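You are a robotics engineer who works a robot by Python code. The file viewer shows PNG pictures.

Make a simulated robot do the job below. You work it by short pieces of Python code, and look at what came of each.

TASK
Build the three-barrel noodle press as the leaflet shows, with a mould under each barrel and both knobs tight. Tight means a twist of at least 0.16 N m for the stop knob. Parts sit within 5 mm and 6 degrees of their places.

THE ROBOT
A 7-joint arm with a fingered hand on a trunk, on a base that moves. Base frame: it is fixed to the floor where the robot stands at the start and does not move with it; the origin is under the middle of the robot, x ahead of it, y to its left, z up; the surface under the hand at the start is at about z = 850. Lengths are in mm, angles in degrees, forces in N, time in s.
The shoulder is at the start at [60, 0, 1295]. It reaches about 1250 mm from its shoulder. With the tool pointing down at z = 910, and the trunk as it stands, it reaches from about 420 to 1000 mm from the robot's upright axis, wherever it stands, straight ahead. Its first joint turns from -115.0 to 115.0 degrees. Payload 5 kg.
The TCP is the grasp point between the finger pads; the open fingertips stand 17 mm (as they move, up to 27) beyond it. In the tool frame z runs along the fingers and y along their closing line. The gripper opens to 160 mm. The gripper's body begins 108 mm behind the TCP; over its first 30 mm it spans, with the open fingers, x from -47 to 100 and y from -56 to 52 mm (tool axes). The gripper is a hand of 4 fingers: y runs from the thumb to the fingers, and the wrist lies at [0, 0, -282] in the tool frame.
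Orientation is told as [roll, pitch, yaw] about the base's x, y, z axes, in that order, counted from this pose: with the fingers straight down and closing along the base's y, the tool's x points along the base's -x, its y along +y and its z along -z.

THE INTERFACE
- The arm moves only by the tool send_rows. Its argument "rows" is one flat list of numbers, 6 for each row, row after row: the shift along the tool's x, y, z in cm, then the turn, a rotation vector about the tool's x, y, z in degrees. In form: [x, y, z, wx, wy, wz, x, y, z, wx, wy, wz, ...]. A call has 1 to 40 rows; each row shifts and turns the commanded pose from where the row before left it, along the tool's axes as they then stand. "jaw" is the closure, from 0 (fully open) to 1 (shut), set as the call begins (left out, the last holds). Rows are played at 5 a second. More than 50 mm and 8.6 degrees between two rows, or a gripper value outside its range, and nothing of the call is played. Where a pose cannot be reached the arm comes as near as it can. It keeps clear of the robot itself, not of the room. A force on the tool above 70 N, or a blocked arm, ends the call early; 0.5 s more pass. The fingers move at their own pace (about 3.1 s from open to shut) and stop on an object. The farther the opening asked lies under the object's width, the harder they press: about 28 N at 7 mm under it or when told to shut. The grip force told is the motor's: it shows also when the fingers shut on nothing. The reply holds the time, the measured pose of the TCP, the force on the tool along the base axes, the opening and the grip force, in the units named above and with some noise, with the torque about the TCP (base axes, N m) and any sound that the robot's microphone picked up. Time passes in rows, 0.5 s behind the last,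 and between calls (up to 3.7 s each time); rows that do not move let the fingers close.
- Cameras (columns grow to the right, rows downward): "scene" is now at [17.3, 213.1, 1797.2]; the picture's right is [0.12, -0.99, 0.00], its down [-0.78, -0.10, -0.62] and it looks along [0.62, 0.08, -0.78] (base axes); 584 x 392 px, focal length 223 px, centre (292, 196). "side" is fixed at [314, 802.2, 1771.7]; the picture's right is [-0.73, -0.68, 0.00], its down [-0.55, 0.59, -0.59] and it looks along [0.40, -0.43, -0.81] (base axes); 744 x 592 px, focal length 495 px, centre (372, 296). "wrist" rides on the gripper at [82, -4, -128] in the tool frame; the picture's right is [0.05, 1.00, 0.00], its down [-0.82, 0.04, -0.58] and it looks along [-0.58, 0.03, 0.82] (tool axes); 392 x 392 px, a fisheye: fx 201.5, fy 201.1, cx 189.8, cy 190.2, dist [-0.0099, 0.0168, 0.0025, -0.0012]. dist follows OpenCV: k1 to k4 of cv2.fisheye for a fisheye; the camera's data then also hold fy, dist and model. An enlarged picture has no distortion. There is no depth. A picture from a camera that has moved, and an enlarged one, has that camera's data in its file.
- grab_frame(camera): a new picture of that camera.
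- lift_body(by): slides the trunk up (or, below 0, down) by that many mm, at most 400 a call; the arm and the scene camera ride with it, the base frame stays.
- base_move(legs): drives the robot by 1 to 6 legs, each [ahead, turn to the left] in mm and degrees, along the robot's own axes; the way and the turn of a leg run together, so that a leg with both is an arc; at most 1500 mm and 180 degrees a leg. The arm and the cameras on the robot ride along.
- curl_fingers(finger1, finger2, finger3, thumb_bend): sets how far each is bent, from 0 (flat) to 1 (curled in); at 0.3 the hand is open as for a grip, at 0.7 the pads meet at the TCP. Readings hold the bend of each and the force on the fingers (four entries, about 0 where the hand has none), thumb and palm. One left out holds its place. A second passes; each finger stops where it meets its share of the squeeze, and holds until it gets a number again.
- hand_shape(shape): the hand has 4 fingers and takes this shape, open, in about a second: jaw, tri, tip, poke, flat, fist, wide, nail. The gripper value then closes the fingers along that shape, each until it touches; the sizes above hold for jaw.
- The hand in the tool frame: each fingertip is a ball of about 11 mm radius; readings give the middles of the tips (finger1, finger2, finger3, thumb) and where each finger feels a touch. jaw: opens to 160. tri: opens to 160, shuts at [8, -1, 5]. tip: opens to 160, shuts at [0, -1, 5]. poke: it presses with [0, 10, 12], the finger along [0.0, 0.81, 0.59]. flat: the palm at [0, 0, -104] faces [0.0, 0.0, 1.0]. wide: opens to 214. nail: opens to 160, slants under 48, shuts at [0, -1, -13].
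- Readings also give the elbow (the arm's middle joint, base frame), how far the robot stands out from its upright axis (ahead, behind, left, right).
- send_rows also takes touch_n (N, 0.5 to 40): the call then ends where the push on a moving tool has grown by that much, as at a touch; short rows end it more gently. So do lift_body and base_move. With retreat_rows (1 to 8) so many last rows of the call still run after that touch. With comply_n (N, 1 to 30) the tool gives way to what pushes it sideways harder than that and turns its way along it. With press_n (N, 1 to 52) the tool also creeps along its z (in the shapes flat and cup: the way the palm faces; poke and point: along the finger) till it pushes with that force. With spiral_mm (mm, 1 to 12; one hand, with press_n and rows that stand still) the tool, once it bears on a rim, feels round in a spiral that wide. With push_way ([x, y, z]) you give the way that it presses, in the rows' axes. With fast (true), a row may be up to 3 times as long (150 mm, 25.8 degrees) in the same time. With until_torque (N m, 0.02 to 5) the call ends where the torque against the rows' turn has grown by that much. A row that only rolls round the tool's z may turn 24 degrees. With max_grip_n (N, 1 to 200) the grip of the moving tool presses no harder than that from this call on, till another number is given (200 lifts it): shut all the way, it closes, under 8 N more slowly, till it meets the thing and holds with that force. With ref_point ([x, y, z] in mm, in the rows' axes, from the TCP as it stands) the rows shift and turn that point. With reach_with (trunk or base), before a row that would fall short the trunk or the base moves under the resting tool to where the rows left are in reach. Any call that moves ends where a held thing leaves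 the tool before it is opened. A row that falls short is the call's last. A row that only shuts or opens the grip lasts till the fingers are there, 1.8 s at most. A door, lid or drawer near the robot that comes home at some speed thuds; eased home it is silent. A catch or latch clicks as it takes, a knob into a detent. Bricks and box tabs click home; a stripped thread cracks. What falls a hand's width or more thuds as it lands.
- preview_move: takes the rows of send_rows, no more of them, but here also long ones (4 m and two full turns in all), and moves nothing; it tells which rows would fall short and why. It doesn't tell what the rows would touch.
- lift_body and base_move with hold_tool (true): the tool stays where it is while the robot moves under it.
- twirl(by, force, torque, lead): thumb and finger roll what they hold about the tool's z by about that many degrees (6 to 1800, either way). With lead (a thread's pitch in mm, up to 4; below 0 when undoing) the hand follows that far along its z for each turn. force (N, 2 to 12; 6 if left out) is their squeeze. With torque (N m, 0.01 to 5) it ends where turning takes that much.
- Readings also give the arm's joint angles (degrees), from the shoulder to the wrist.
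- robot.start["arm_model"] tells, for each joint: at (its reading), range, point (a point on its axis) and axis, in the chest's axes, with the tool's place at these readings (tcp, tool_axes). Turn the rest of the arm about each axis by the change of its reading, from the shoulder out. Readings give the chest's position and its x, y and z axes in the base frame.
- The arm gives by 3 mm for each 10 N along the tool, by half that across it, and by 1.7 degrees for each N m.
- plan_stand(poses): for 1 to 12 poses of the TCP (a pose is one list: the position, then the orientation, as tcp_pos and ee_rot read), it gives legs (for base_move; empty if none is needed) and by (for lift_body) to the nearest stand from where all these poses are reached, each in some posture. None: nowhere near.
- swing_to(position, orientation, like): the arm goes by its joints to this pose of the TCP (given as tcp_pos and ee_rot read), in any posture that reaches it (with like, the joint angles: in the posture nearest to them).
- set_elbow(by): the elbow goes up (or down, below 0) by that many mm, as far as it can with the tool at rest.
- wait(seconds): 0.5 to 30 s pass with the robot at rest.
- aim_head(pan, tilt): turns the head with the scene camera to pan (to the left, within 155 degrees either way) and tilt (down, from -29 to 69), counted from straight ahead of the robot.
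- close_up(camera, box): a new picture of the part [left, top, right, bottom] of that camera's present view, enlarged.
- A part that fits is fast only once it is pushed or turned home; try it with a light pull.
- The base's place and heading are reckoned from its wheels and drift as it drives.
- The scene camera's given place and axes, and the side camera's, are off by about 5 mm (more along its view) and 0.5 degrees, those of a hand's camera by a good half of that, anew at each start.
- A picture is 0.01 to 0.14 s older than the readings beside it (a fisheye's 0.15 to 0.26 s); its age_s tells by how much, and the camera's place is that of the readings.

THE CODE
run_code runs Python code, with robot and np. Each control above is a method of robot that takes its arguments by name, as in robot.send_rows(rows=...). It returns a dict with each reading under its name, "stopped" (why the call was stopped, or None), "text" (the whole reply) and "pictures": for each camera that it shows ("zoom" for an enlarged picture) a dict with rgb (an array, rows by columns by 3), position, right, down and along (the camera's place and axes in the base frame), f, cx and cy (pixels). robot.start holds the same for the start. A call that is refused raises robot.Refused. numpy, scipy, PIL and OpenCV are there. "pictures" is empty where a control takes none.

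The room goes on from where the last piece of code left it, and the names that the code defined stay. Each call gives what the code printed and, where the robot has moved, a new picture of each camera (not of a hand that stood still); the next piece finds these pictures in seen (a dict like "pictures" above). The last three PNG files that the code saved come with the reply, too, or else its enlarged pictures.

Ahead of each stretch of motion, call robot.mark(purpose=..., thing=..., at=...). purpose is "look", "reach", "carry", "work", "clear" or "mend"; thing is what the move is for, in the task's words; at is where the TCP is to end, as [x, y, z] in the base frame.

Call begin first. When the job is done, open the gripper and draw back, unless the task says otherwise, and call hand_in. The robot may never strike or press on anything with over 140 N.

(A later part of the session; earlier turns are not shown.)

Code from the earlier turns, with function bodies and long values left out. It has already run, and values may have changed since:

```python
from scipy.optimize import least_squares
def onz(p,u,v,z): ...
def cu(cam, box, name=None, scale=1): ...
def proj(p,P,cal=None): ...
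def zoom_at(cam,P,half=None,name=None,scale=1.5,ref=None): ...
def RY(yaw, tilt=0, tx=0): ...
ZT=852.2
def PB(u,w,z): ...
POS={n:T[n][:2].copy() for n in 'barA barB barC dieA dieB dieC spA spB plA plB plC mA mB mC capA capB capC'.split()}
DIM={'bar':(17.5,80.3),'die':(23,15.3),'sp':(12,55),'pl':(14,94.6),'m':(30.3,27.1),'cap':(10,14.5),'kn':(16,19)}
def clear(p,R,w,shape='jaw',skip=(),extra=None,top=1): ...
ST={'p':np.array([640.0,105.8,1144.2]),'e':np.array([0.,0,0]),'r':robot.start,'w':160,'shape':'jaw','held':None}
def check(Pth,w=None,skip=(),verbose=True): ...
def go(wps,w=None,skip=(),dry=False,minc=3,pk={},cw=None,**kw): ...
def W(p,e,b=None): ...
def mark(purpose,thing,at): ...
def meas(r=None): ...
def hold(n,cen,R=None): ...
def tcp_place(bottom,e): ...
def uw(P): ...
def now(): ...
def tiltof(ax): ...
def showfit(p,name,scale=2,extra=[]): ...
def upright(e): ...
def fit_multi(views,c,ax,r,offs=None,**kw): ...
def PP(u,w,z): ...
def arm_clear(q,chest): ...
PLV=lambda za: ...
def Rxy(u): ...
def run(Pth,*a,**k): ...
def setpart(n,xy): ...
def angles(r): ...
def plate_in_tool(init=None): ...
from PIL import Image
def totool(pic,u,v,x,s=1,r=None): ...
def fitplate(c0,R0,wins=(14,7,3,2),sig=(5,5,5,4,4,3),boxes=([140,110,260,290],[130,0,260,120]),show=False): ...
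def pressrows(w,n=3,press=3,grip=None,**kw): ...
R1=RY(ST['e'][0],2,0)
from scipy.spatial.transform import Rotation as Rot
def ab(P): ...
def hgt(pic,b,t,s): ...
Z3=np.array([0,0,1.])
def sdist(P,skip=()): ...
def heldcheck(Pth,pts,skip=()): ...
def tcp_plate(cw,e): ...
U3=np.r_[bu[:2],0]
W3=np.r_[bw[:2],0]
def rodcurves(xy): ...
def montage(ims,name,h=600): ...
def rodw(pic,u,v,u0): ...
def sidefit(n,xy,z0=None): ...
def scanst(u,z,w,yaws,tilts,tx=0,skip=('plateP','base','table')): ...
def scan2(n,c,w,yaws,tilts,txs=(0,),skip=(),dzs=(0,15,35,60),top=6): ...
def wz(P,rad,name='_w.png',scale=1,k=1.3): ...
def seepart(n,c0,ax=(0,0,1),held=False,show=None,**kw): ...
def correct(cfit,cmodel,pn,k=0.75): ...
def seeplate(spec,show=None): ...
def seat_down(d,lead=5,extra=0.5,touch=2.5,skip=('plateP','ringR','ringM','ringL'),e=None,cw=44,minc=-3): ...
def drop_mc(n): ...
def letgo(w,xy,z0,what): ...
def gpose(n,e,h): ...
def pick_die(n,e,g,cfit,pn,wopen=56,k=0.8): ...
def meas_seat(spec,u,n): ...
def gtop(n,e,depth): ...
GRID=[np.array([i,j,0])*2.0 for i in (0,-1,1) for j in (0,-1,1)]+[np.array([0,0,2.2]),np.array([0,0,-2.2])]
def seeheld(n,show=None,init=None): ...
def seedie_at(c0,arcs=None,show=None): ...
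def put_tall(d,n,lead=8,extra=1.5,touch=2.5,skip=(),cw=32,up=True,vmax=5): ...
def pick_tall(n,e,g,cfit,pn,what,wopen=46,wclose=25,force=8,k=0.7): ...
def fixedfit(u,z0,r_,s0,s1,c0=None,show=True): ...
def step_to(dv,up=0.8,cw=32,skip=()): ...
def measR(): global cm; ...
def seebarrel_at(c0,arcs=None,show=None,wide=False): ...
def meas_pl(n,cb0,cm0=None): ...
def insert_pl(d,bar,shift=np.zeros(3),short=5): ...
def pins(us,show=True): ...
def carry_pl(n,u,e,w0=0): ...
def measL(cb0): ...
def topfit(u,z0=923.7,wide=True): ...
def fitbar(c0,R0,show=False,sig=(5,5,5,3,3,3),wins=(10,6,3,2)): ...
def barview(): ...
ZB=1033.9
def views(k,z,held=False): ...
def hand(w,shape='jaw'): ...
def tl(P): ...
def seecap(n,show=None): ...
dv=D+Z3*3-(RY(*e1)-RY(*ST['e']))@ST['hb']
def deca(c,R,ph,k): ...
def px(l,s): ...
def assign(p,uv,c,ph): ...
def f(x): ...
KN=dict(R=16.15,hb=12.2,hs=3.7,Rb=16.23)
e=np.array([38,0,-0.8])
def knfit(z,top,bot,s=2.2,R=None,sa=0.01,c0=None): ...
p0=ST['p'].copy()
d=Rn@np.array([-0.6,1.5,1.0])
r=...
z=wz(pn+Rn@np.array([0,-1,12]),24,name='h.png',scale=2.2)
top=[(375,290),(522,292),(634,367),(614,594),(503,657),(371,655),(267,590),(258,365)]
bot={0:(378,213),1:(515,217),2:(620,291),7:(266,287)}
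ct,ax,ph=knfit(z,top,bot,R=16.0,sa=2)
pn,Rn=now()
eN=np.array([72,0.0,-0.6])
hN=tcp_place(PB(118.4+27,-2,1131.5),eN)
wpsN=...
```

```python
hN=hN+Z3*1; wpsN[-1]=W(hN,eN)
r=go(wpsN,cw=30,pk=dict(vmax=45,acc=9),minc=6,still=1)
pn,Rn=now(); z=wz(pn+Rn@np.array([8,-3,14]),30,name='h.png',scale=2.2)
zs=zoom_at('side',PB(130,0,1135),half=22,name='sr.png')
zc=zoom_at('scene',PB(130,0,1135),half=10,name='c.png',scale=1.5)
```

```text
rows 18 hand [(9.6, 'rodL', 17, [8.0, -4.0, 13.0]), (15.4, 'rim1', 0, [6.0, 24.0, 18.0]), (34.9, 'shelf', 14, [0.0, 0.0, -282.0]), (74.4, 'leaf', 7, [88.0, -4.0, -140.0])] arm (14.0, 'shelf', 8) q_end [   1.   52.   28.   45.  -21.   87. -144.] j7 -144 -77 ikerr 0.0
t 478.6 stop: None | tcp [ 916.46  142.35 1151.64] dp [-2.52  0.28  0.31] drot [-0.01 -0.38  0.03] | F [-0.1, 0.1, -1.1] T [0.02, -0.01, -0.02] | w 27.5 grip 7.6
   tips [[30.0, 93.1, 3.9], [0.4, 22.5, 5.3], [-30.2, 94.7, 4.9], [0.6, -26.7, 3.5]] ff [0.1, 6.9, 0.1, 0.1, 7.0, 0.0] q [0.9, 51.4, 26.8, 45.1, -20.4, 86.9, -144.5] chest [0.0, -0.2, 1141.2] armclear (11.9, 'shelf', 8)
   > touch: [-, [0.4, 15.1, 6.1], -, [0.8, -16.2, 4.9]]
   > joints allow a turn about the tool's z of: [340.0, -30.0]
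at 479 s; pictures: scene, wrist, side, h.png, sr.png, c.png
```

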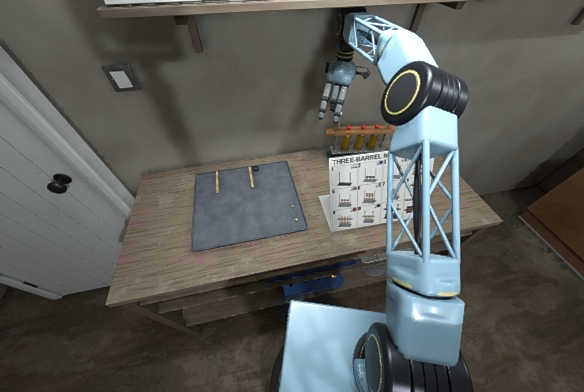

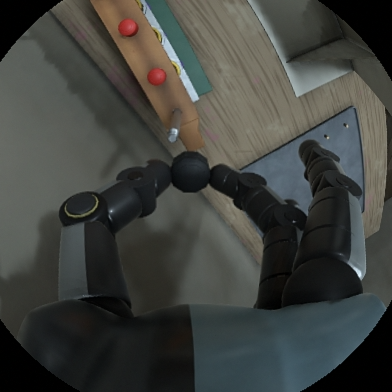

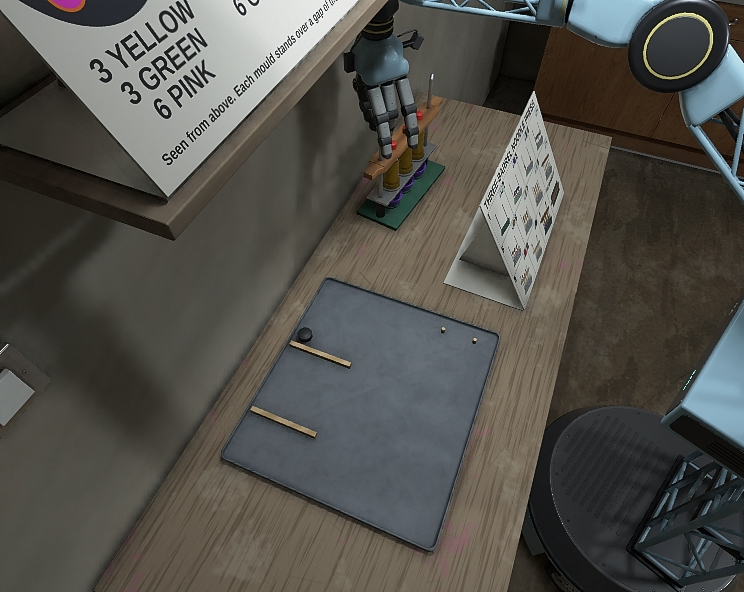

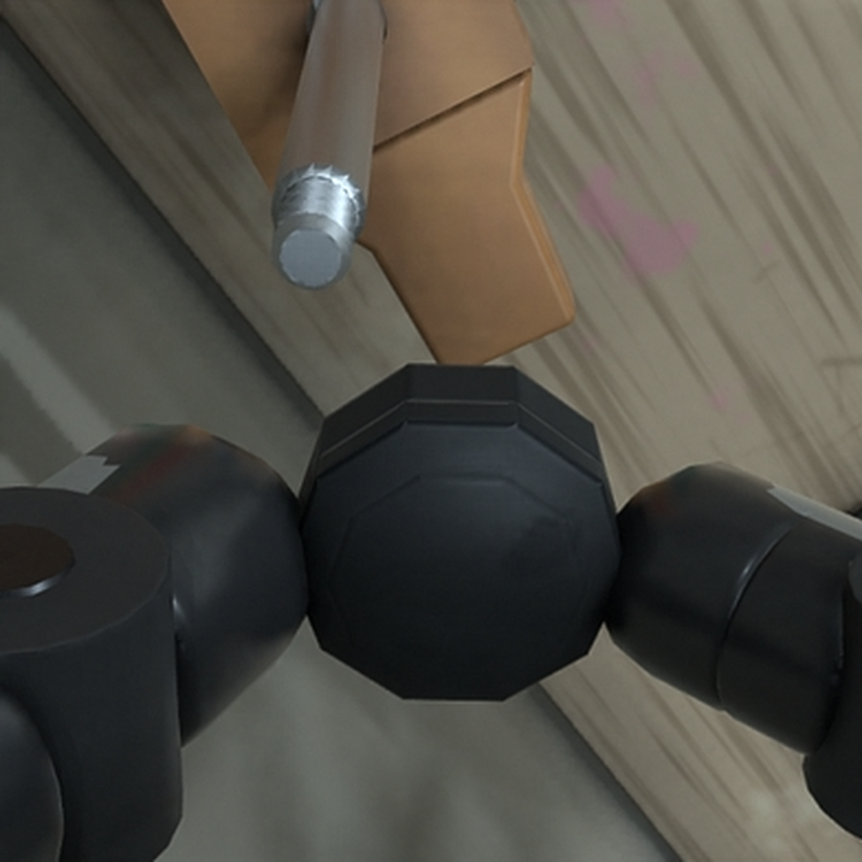

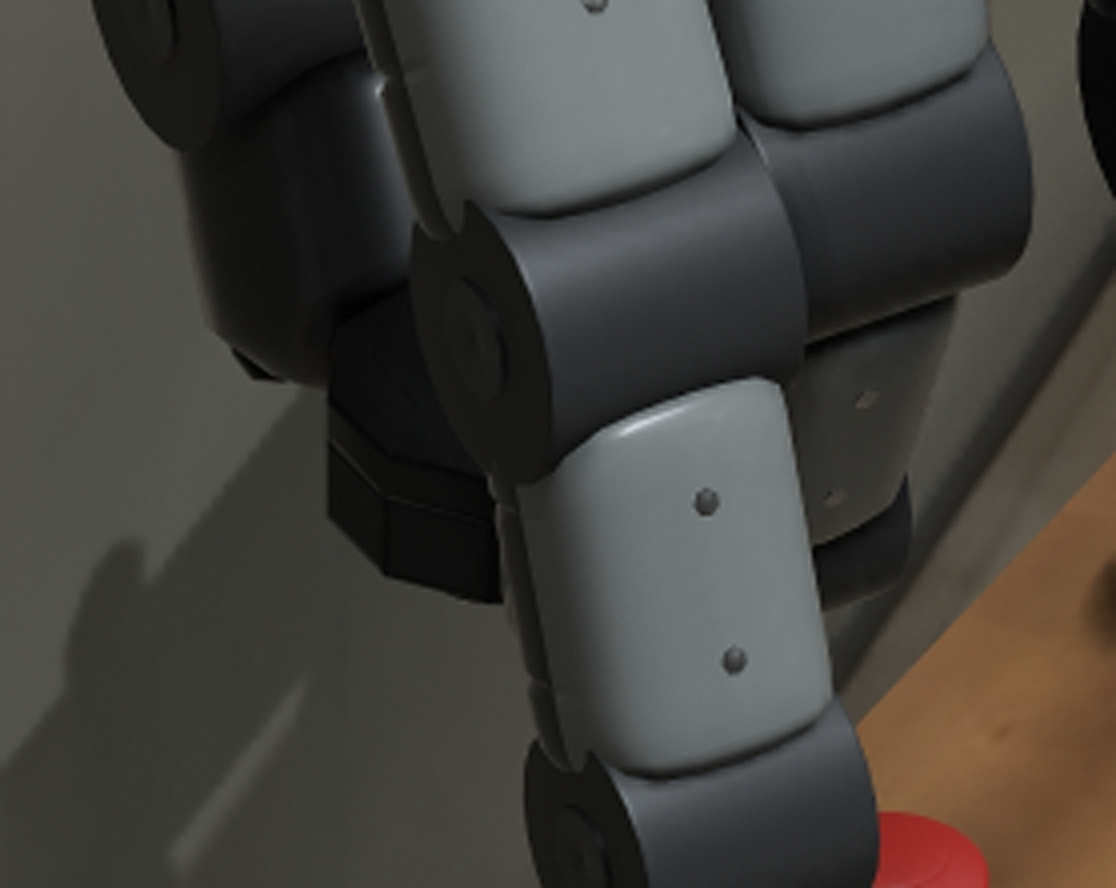

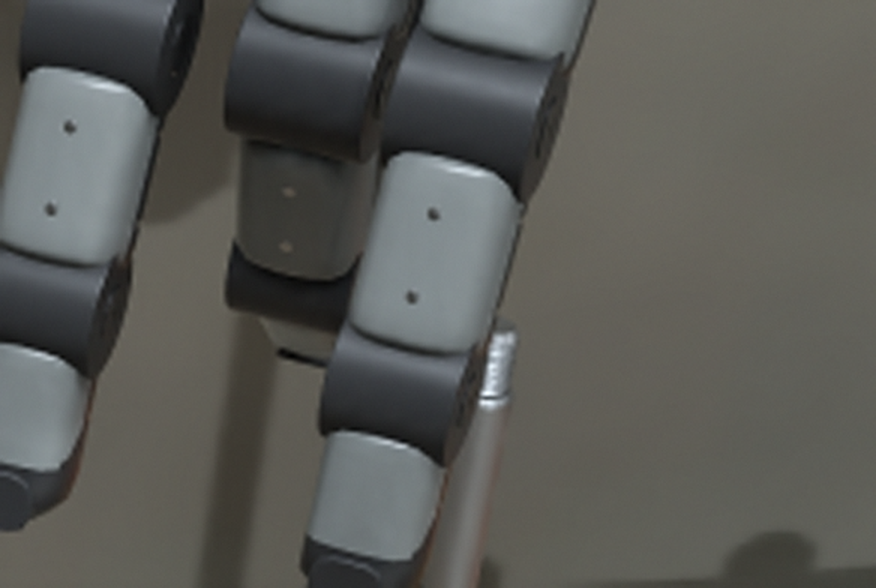

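```python
top=[(404,425),(517,424),(604,483),(589,652),(503,701),(403,699),(322,650),(315,482)]; bot={0:(408,364),1:(514,366),2:(594,424),7:(324,421)}
ct,ax,ph=knfit(z,top,bot,R=16.07,sa=2); pn,Rn=now()
g0=onz(z,311/2.2,258/2.2,1127); zr=wz(g0,9)
for sz in (0.05,3): cr,_=fit_multi([(zr,'c',0,3.0,'all')],g0,(0,0,1),3,sa=0.01,sz=sz,offs=[np.zeros(3)])
showfit(zr,'g.png',1.5)
cr,_=fit_multi([(zr,'c',0,3.0,'all')],g0,(0,0,1),3,sa=0.01,sz=0.3,offs=[np.zeros(3)])
kb=ct-ax*13; print('knob bottom',uw(kb),'stud',uw(cr),'d',uw(cr)-uw(kb),pn)
```

```text
top edge [ 917.69  141.63 1146.78] uw [ 146.08   -2.87 1146.78] ph -15.8 tilt(u,w) [0.12 0.36] res 0.47 in tool [ 0.48 -0.32  4.73] axis [-0.47  0.12]
cyl [ 925.2   115.73 1126.99] uw [ 119.2    -0.7  1126.99] tilt(u,w) [0. 0.] med 0.64 74 89 [89] sd [0.03 0.03 0.05 0.01 0.01]
cyl [ 925.87  117.   1123.36] uw [ 120.31    0.21 1123.36] tilt(u,w) [0. 0.] med 0.2 88 89 [89] sd [0.12 0.23 0.65 0.01 0.01]
cyl [ 925.28  115.86 1126.6 ] uw [ 119.32   -0.59 1126.6 ] tilt(u,w) [0. 0.] med 0.59 84 89 [89] sd [0.06 0.1  0.28 0.01 0.01]
knob bottom [ 146.05   -2.96 1133.78] stud [ 119.32   -0.59 1126.6 ] d [-26.73   2.36  -7.18] [ 917.56  142.16 1151.51]
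at 479 s; pictures: _w.png, g.png
```

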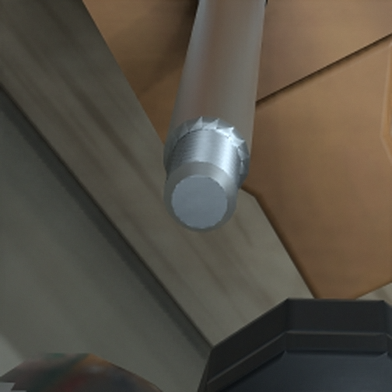

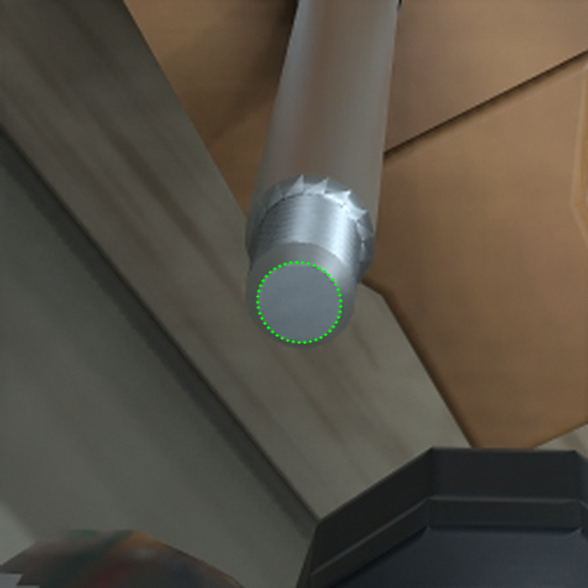

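```python
def refs():
    zc_=wz(PB(66.5,-0.5,ZB+8),12); c1,_=fit_multi([(zc_,'c',13,9.9,'all')],PB(66.5,-0.5,ZB),(0,0,1),10,sa=0.01,sz=0.5,offs=GRID)
    zr_=wz(PB(118.4,0,1075),22); c2,a2=fit_multi([(zr_,'s',-25,12,5.0)],PB(118.9,-0.5,1075),(0,0,1),5,sa=0.01,sz=0.01,offs=GRID[:9]); showfit(zr_,'g.png',1.5)
    return c1,c2
R1=refs(); stud=onz(zr,*proj(zr,np.array([cr]))[0],1127.5)
dv=np.r_[(stud-kb)[:2],-1.0]; e=ST['e'].copy(); print(dv)
r=go([W(ST['p']+dv,e)],cw=30,pk=dict(vmax=9,acc=4),skip=('rodL',),minc=3,still=1)
R2=refs(); pn2,Rn2=now(); kb2=pn2+Rn2@((kb-pn)@Rn)
print('knob',uw(kb2),'stud',uw(stud),'ref shifts',uw(R2[0])-uw(R1[0]),uw(R2[1])-uw(R1[1]))
zc=zoom_at('scene',PB(120,0,1130),half=8,name='c.png',scale=1.5)
```

```text
cyl [ 934.96   66.42 1034.31] uw [  68.94   -1.   1034.31] tilt(u,w) [-0. -0.] med 0.15 90 90 [90] sd [0.05 0.02 0.3  0.01 0.01]
Traceback (most recent call last):
  File "code231", line 5, in <module>
    R1=refs(); stud=onz(zr,*proj(zr,np.array([cr]))[0],1127.5)
  File "code231", line 3, in refs
    zr_=wz(PB(118.4,0,1075),22); c2,a2=fit_multi([(zr_,'s',-25,12,5.0)],PB(118.9,-0.5,1075),(0,0,1),5,sa=0.01,sz=0.01,offs=GRID[:9]); showfit(zr_,'g.png',1.5)
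                                       ~~~~~~~~~^^^^^^^^^^^^^^^^^^^^^^^^^^^^^^^^^^^^^^^^^^^^^^^^^^^^^^^^^^^^^^^^^^^^^^^^^^^^^^^^^^^^
  File "code57", line 7, in fit_multi
    with contextlib.redirect_stdout(b): res=fit_cyl(views,np.array(c)+d,ax,r,**kw)
                                            ~~~~~~~^^^^^^^^^^^^^^^^^^^^^^^^^^^^^^^
  File "code47", line 25, in fit_cyl
    res=f(x); sd=np.sqrt(np.diag(np.linalg.inv(s.jac.T@s.jac)))
                                 ~~~~~~~~~~~~~^^^^^^^^^^^^^^^
numpy.linalg.LinAlgError: Singular matrix
at 479 s; pictures: _w.png
```

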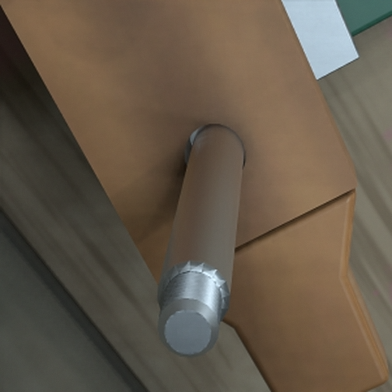

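```python
def refs(u=66.5):
    zc_=wz(PB(u,-0.5,ZB+8),12); c1,_=fit_multi([(zc_,'c',13,9.9,'all')],PB(u,-0.5,ZB),(0,0,1),10,sa=0.01,sz=0.5,offs=GRID); return c1
R1=refs(); stud=onz(zr,*proj(zr,np.array([cr]))[0],1127.5)
dv=np.r_[(stud-kb)[:2],-1.0]; e=ST['e'].copy(); print(dv)
r=go([W(ST['p']+dv,e)],cw=30,pk=dict(vmax=9,acc=4),skip=('rodL',),minc=3,still=1)
R2=refs(); pn2,Rn2=now(); kb2=pn2+Rn2@((kb-pn)@Rn)
print('knob',uw(kb2),'stud',uw(stud),'ref shift',uw(R2)-uw(R1),'rot',np.degrees(Rot.from_matrix(Rn2@Rn.T).as_rotvec()))
z2=wz(pn2+Rn2@np.array([4,0,30]),30,name='h.png',scale=2.2)
zc=zoom_at('scene',PB(120,0,1130),half=8,name='c.png',scale=1.5)
zs=zoom_at('side',PB(120,0,1130),half=22,name='sr.png')
```

```text
cyl [ 934.96   66.42 1034.27] uw [  68.95   -0.99 1034.27] tilt(u,w) [-0. -0.] med 0.18 90 90 [90] sd [0.05 0.02 0.3  0.01 0.01]
[  7.5  -26.03  -1.  ]
rows 5 hand [(28.5, 'wall', 0, [-38.0, -45.0, -155.0]), (28.9, 'shelf', 1, [0.0, 0.0, -282.0])] arm (17.0, 'shelf', 8) q_end [   2.   53.   27.   43.  -21.   88. -146.] j7 -146 -144 ikerr 0.0
t 480.0 stop: None | tcp [ 924.47  115.83 1150.5 ] dp [-2.   -0.21  0.17] drot [-0.01 -0.38  0.03] | F [0.5, 1.6, 0.6] T [-0.02, -0.01, 0.04] | w 27.5 grip 8.2
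   tips [[30.0, 93.1, 3.9], [0.4, 22.5, 5.3], [-30.2, 94.7, 4.9], [0.6, -26.7, 3.5]] ff [0.0, 6.9, 0.1, 0.0, 7.0, 0.0] q [2.3, 52.1, 26.6, 44.0, -20.5, 87.3, -146.4] chest [0.1, -0.2, 1141.2] armclear (15.1, 'shelf', 8)
   > touch: [-, [1.5, 14.5, 5.9], -, [1.1, -15.4, 4.6]]
   > joints allow a turn about the tool's z of: [340.0, -30.0]
cyl [ 935.04   67.1  1034.15] uw [  69.6    -0.78 1034.15] tilt(u,w) [-0. -0.] med 0.12 78 90 [90] sd [0.05 0.04 0.3  0.01 0.01]
knob [ 119.32   -0.08 1132.07] stud [ 119.05   -0.81 1127.5 ] ref shift [ 0.65  0.21 -0.12] rot [ 0.01 -0.05  0.21]
at 480 s; pictures: scene, wrist, side, h.png, c.png, sr.png
```

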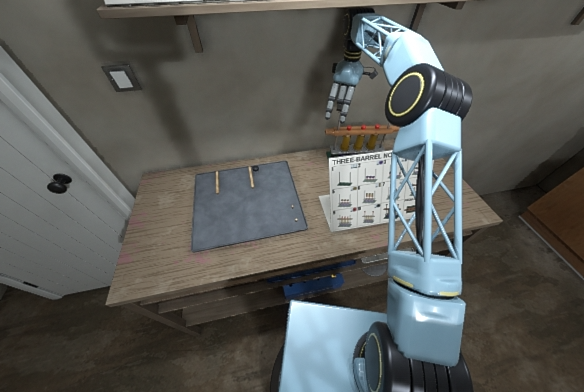

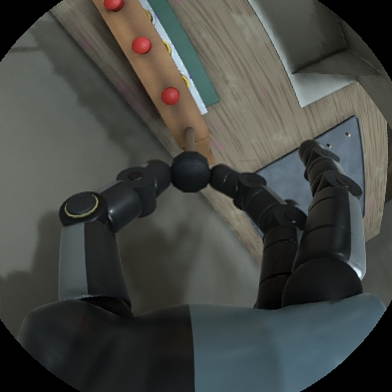

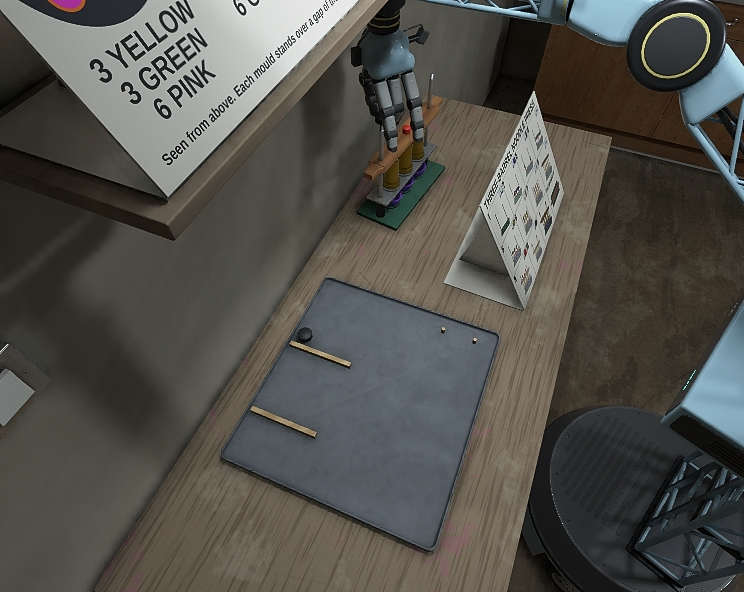

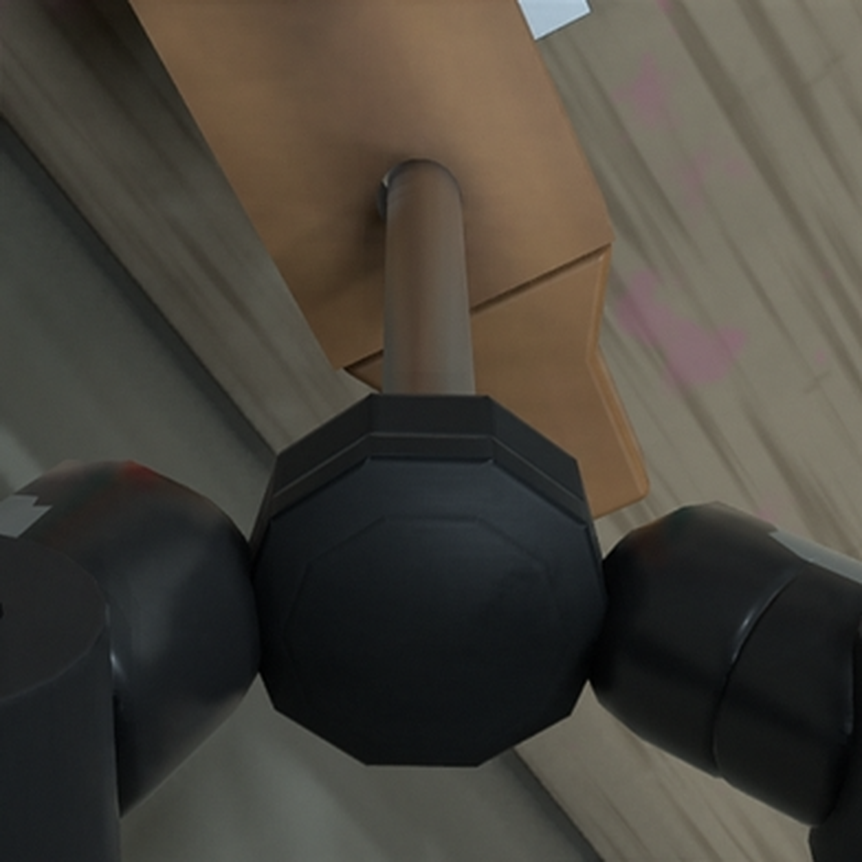

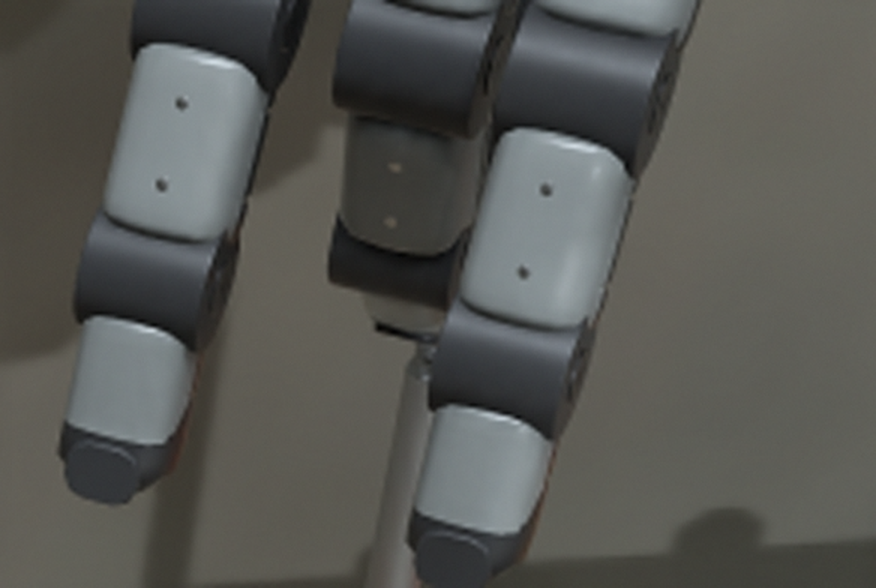

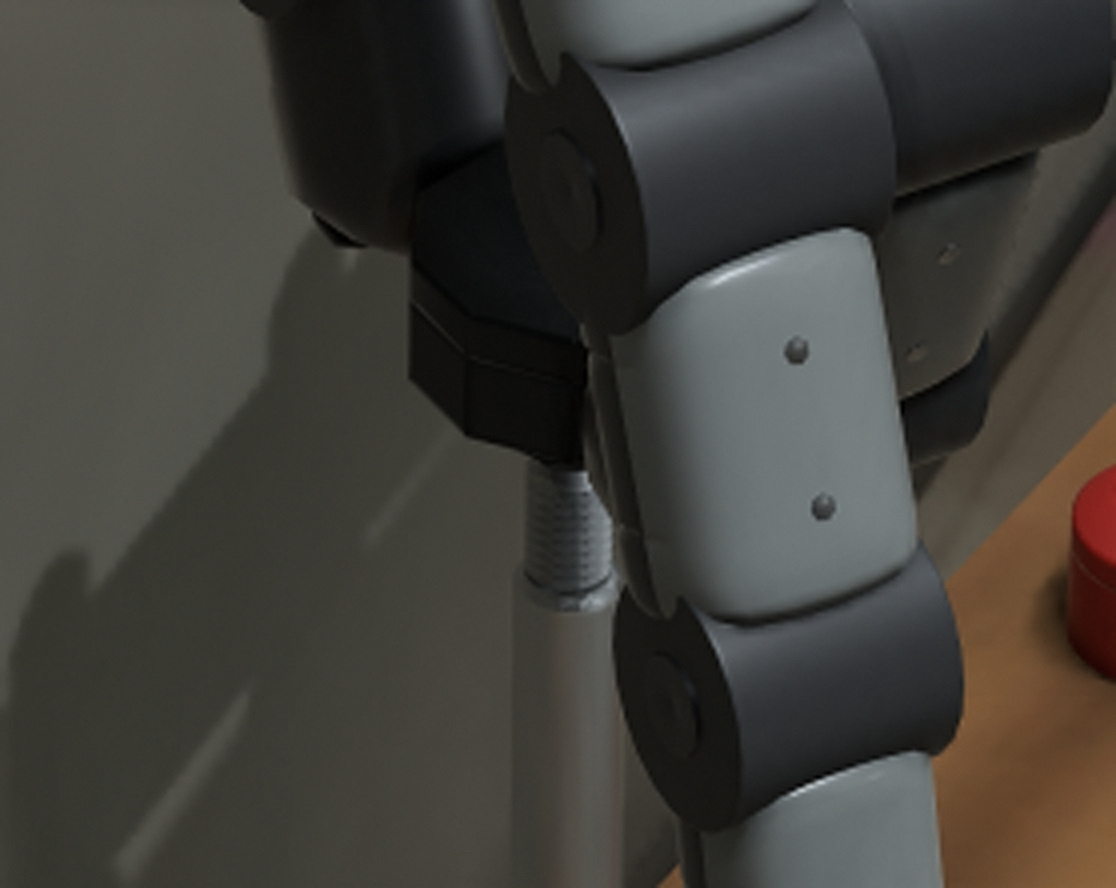

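```python
zs2=zoom_at('side',PB(120,0,1128),half=12,name='sr.png')
im=np.clip((zs2['rgb'].astype(float)/255)**0.55*290,0,255).astype(np.uint8); Image.fromarray(im).resize((1116,888),Image.LANCZOS).save('sr.png')
ph2=ph+0.2
seam=px([(410,299),(466,356),(581,383)],1.5); botc=px([(410,380),(466,436)],1.5)
cS=np.r_[kb2[:2],1145.1-3.7]
best=None
for k0 in range(10):
    kk=np.array([k0,k0+1,k0+2])
    def f(x): c=np.r_[x[:2],cS[2]]; return np.r_[(proj(zs,deca(c,16.2,ph2+x[2],kk))-seam).ravel(),(proj(zs,deca(c-Z3*8.5,16.2,ph2+x[2],kk[:2]))-botc).ravel(),x[2]/1.0]
    s_=least_squares(f,np.r_[cS[:2],0])
    if best is None or s_.cost<best.cost: best=s_
print(best.x,uw(np.r_[best.x[:2],0]),np.abs(best.fun).mean())
print('rod (side)',uw(onz(zs,*px([(567,577)],1.5)[0],1116)))
print('rod edges (wrist)',[uw(onz(z2,*px([p_],2.2)[0],zz)) for p_,zz in (((429,392),1098),((429,392),1100))])
```

```text
[930.13 108.44   0.26] [111.07   2.67   0.  ] 1.3180739166928204
rod (side) [ 119.42   -0.65 1116.  ]
rod edges (wrist) [array([ 119.9 ,   -0.62, 1098.  ]), array([ 119.07,   -1.  , 1100.  ])]
at 480 s; pictures: sr.png
```

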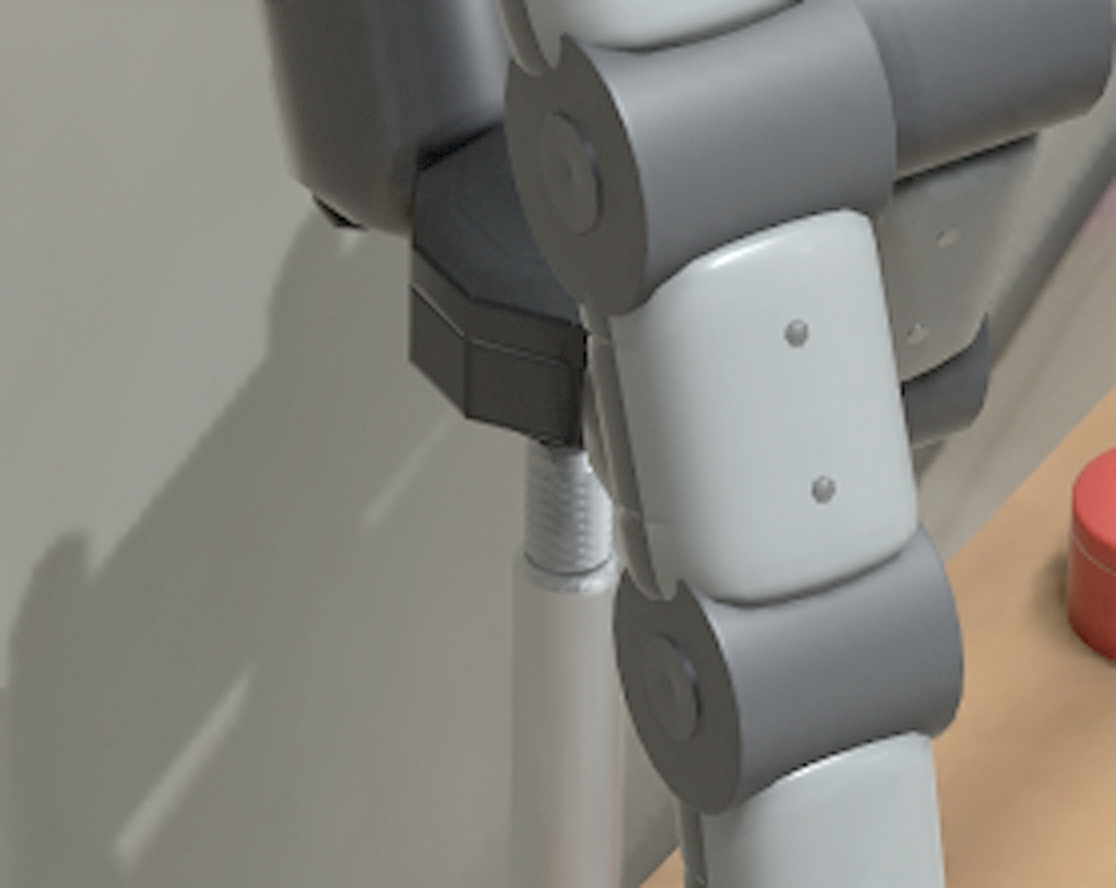

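```python
e1=ST['e'].copy(); dd=1.5*U3+0.4*W3; p0=ST['p'].copy(); z0=meas()[0][2]
r=run([np.r_[p0+dd-Z3*k,e1] for k in (1.5,3,4.5,6,7.5,9,10.5,12,13.5,15,16.5)],touch_n=2)
print('down',z0-meas()[0][2],p0[2]-ST['p'][2])
def sidek(u=120,name='sr.png',half=12):
    zs2=zoom_at('side',PB(u,0,1128),half=half,name=name)
    im=np.clip((zs2['rgb'].astype(float)/255)**0.6*280,0,255).astype(np.uint8); Image.fromarray(im).resize((1116,888),Image.LANCZOS).save(name); return zs2
def wristk(name='h.png'):
    z_=cu('wrist',[155,130,225,200]); im=np.clip((z_['rgb'].astype(float)/255)**0.6*280,0,255).astype(np.uint8); Image.fromarray(im).resize((784,784),Image.LANCZOS).save(name); return z_
zs=sidek(); z=wristk()
```

```text
t 482.4 stop: stopped in row 10: the force on the tool changed by as much as was asked; the commanded pose now lies on the row's line, as far along as the tool got | tcp [ 924.46  119.34 1141.  ] dp [-1.   -0.21  0.17] drot [-0.1  -0.34 -0.07] | F [0.0, 0.6, 0.0] T [-0.01, 0.01, -0.04] | w 26.9 grip 8.3
   tips [[30.0, 93.1, 3.9], [-0.3, 23.9, 5.6], [-30.2, 94.7, 4.9], [0.6, -26.7, 3.5]] ff [0.0, 6.9, 0.0, 0.0, 6.9, 0.0] q [2.4, 52.1, 26.6, 45.3, -20.5, 86.0, -146.0] chest [0.0, -0.2, 1141.2] armclear (22.5, 'shelf', 8)
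   > touch: [-, [1.8, 15.1, 6.4], -, [1.1, -16.2, 5.2]]
   > joints allow a turn about the tool's z of: [340.0, -30.0]
   > stopped in row 10: the force on the tool changed by as much as was asked; the commanded pose now lies on the row's line, as far along as the tool got
down 9.496759140422 9.496759140422
at 482 s; pictures: scene, wrist, side, sr.png, h.png
```

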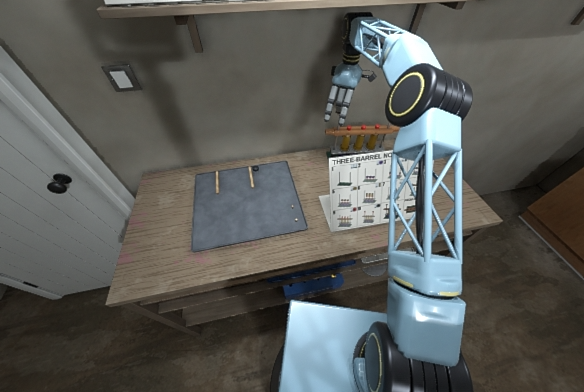

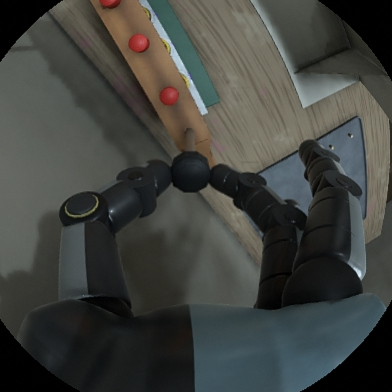

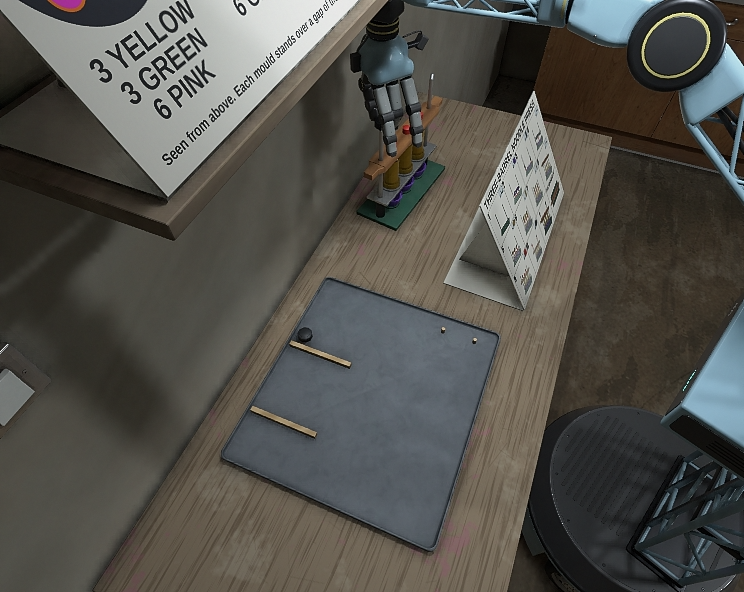

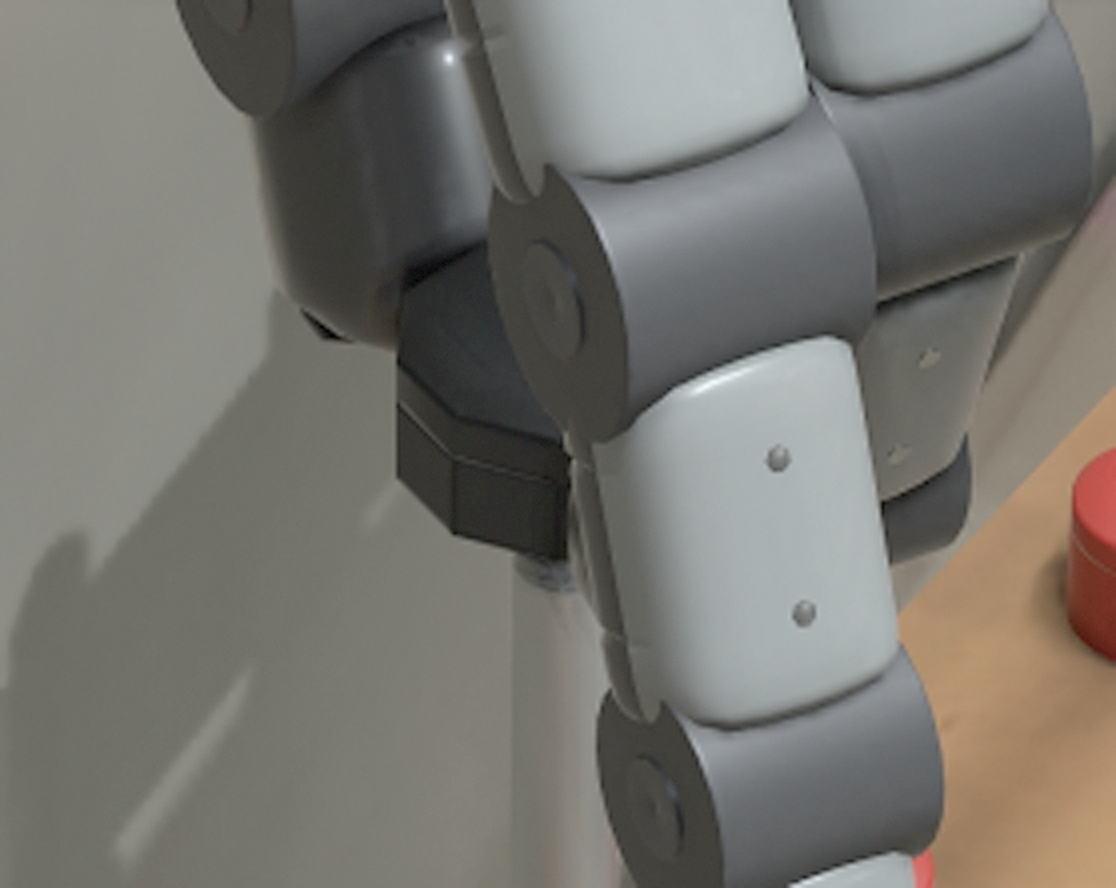

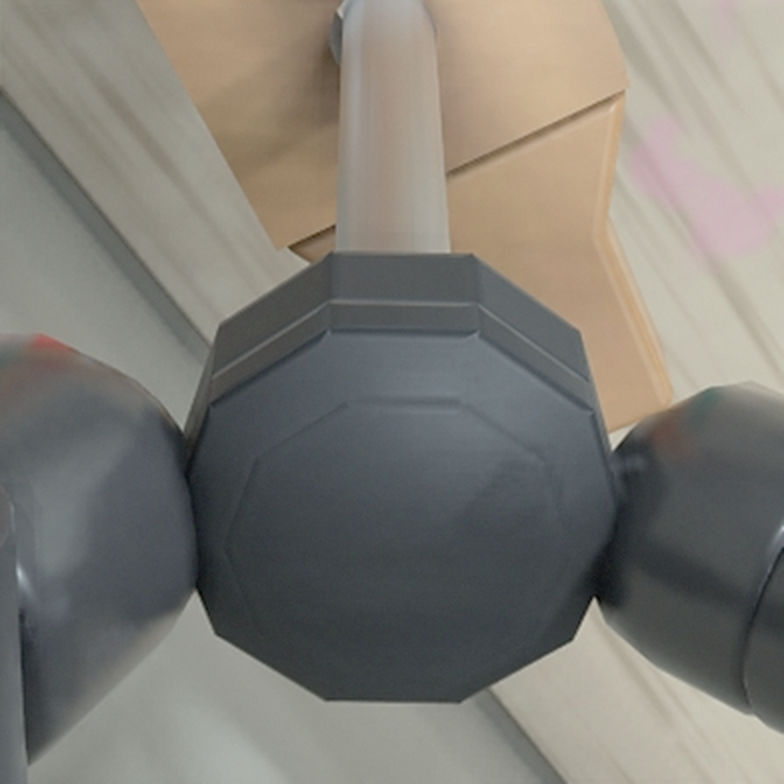

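```python
ST['hb']=np.array([0.9,0.1,17.0])
mark('work','black knob: screw onto the left rod',ST['p']-Z3*10)
e0=ST['e'].copy(); K=ST['p']+RY(*e0)@ST['hb']; z0=meas()[0][2]
def turnrows(angs,still0=0):
    e0=ST['e'].copy(); K=ST['p']+RY(*e0)@ST['hb']
    return [np.r_[K-RY(*(e0-[a,0,0]))@ST['hb'],e0-[a,0,0]] for a in [0]*still0+list(angs)]
Pth=np.array(turnrows([6,16,28,40,52,62,68],3)); print(check(Pth,30,skip=('rodL',)))
r=run(Pth,press_n=3,until_torque=0.1)
print('down',z0-meas()[0][2],ST['e']); print([l for l in r['text'].split('\n') if 'press' in l or 'heard' in l])
zs=sidek(); z=wristk()
```

```text
rows 10 hand [(28.0, 'wall', 9, [-30.0, 124.0, -14.0]), (39.2, 'shelf', 6, [0.0, 0.0, -282.0])] arm (22.7, 'shelf', 8) q_end [ -2.  51.  15.  46. -11.  84. -81.] j7 -146 -81 ikerr 0.0
(28.0, 22.7)
t 485.0 stop: None | tcp [ 924.25  116.84 1139.5 ] dp [-1.   -0.21  0.17] drot [-0.01 -0.38  0.03] | F [5.0, 0.7, 2.5] T [-0.01, -0.03, 0.07] | w 26.5 grip 7.7
   tips [[30.0, 93.1, 3.9], [-0.3, 23.9, 5.6], [-30.2, 94.7, 4.9], [0.6, -26.7, 3.5]] ff [0.0, 7.9, 0.1, 0.0, 7.3, 0.0] q [-1.6, 50.4, 14.9, 46.4, -11.0, 83.7, -82.0] chest [0.1, -0.1, 1141.2] armclear (21.2, 'shelf', 8)
   > touch: [-, [1.0, 16.0, 5.5], -, [1.3, -15.5, 3.4]]
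   > joints allow a turn about the tool's z of: [270.0, -100.0]
down 1.501833612367136 [ 4.   0.  -0.6]
[]
at 485 s; pictures: scene, wrist, side, sr.png, h.png
```

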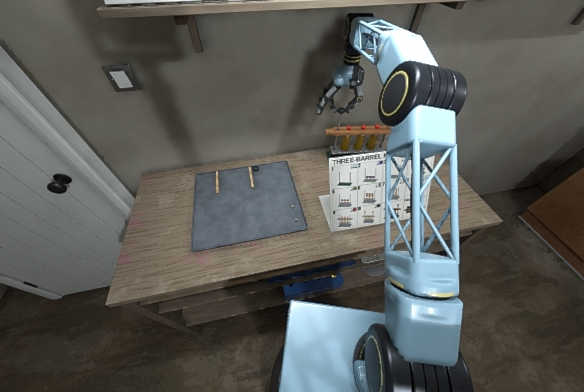

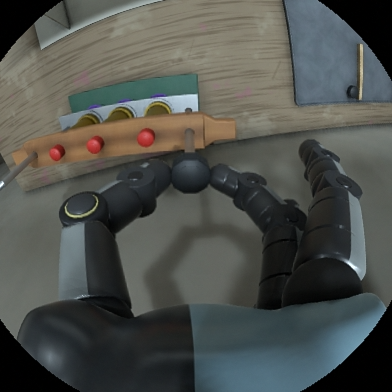

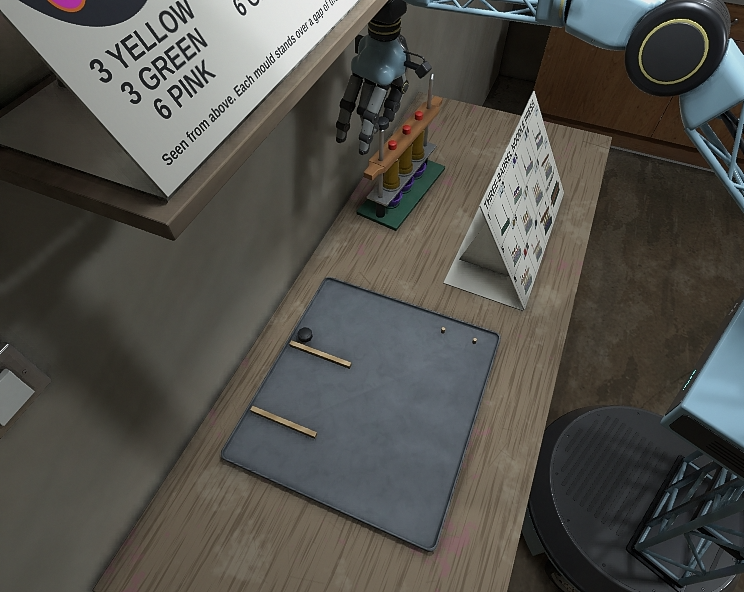

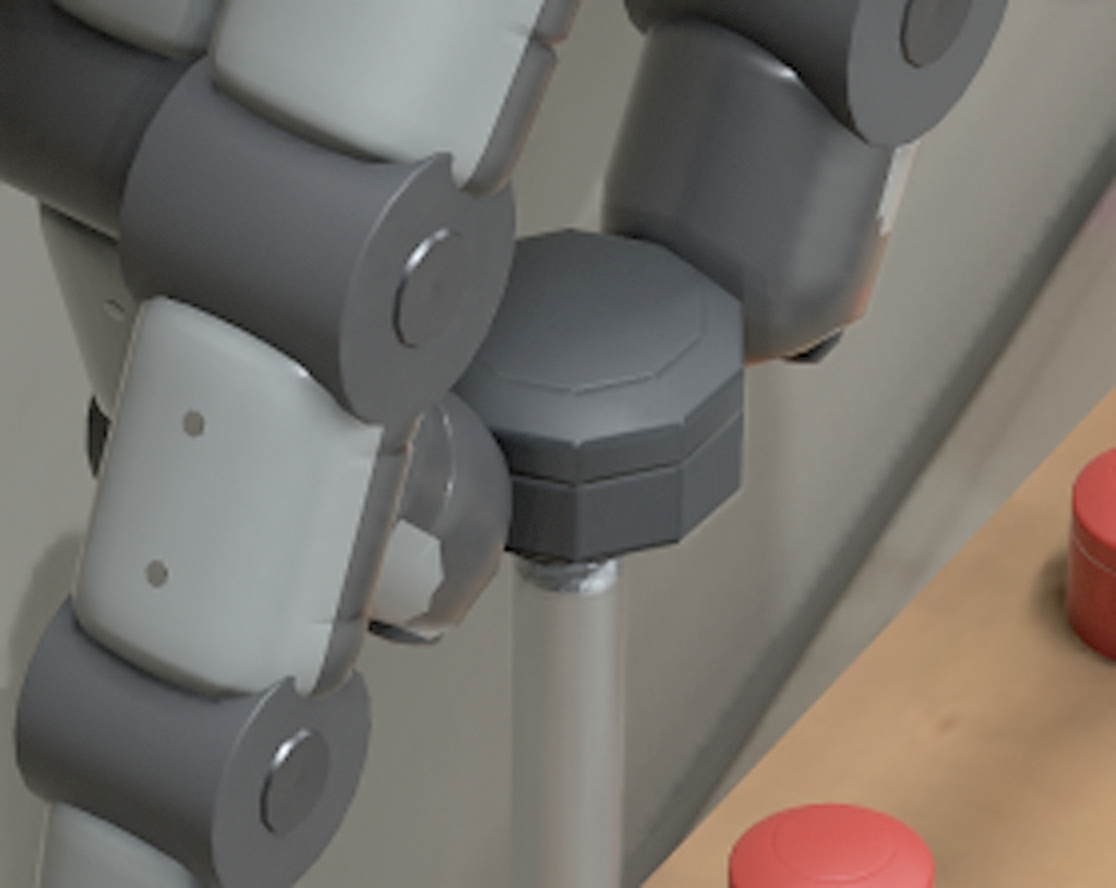

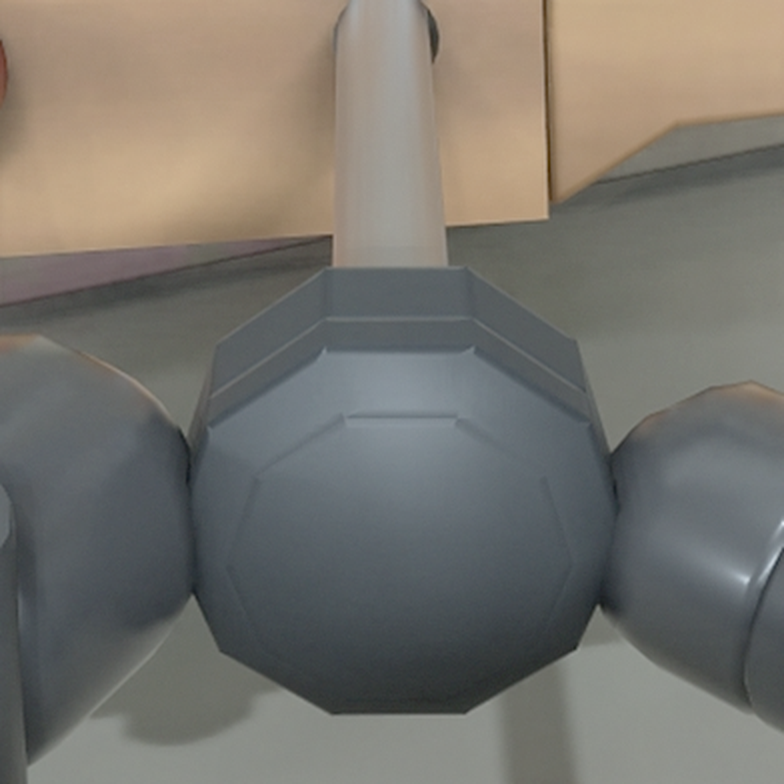

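```python
p0=ST['p'].copy(); e1=ST['e'].copy()
r=run([np.r_[p0+np.array([1.4,0.2,1.0]),e1],np.r_[p0+np.array([1.4,0.2,2.4]),e1]],still=3)
zs=sidek(); z=wristk()
```

```text
t 486.1 stop: None | tcp [ 925.86  117.53 1140.1 ] dp [-0.8   0.28 -1.63] drot [-0.12 -0.28  0.23] | F [0.3, 1.2, -1.6] T [0.01, -0.02, 0.07] | w 26.4 grip 8.1
   tips [[30.0, 93.1, 3.9], [-0.3, 23.9, 5.6], [-30.2, 94.7, 4.9], [0.6, -26.7, 3.5]] ff [0.0, 7.3, 0.1, 0.0, 6.9, 0.0] q [-1.6, 50.6, 14.9, 45.9, -11.0, 84.1, -82.1] chest [0.0, -0.2, 1141.2] armclear (20.9, 'shelf', 8)
   > mean force: [0.1, 0.78, -0.36]
   > touch: [-, [0.7, 15.6, 6.0], -, [1.7, -16.6, 4.0]]
   > joints allow a turn about the tool's z of: [270.0, -100.0]
at 486 s; pictures: scene, wrist, side, sr.png, h.png
```

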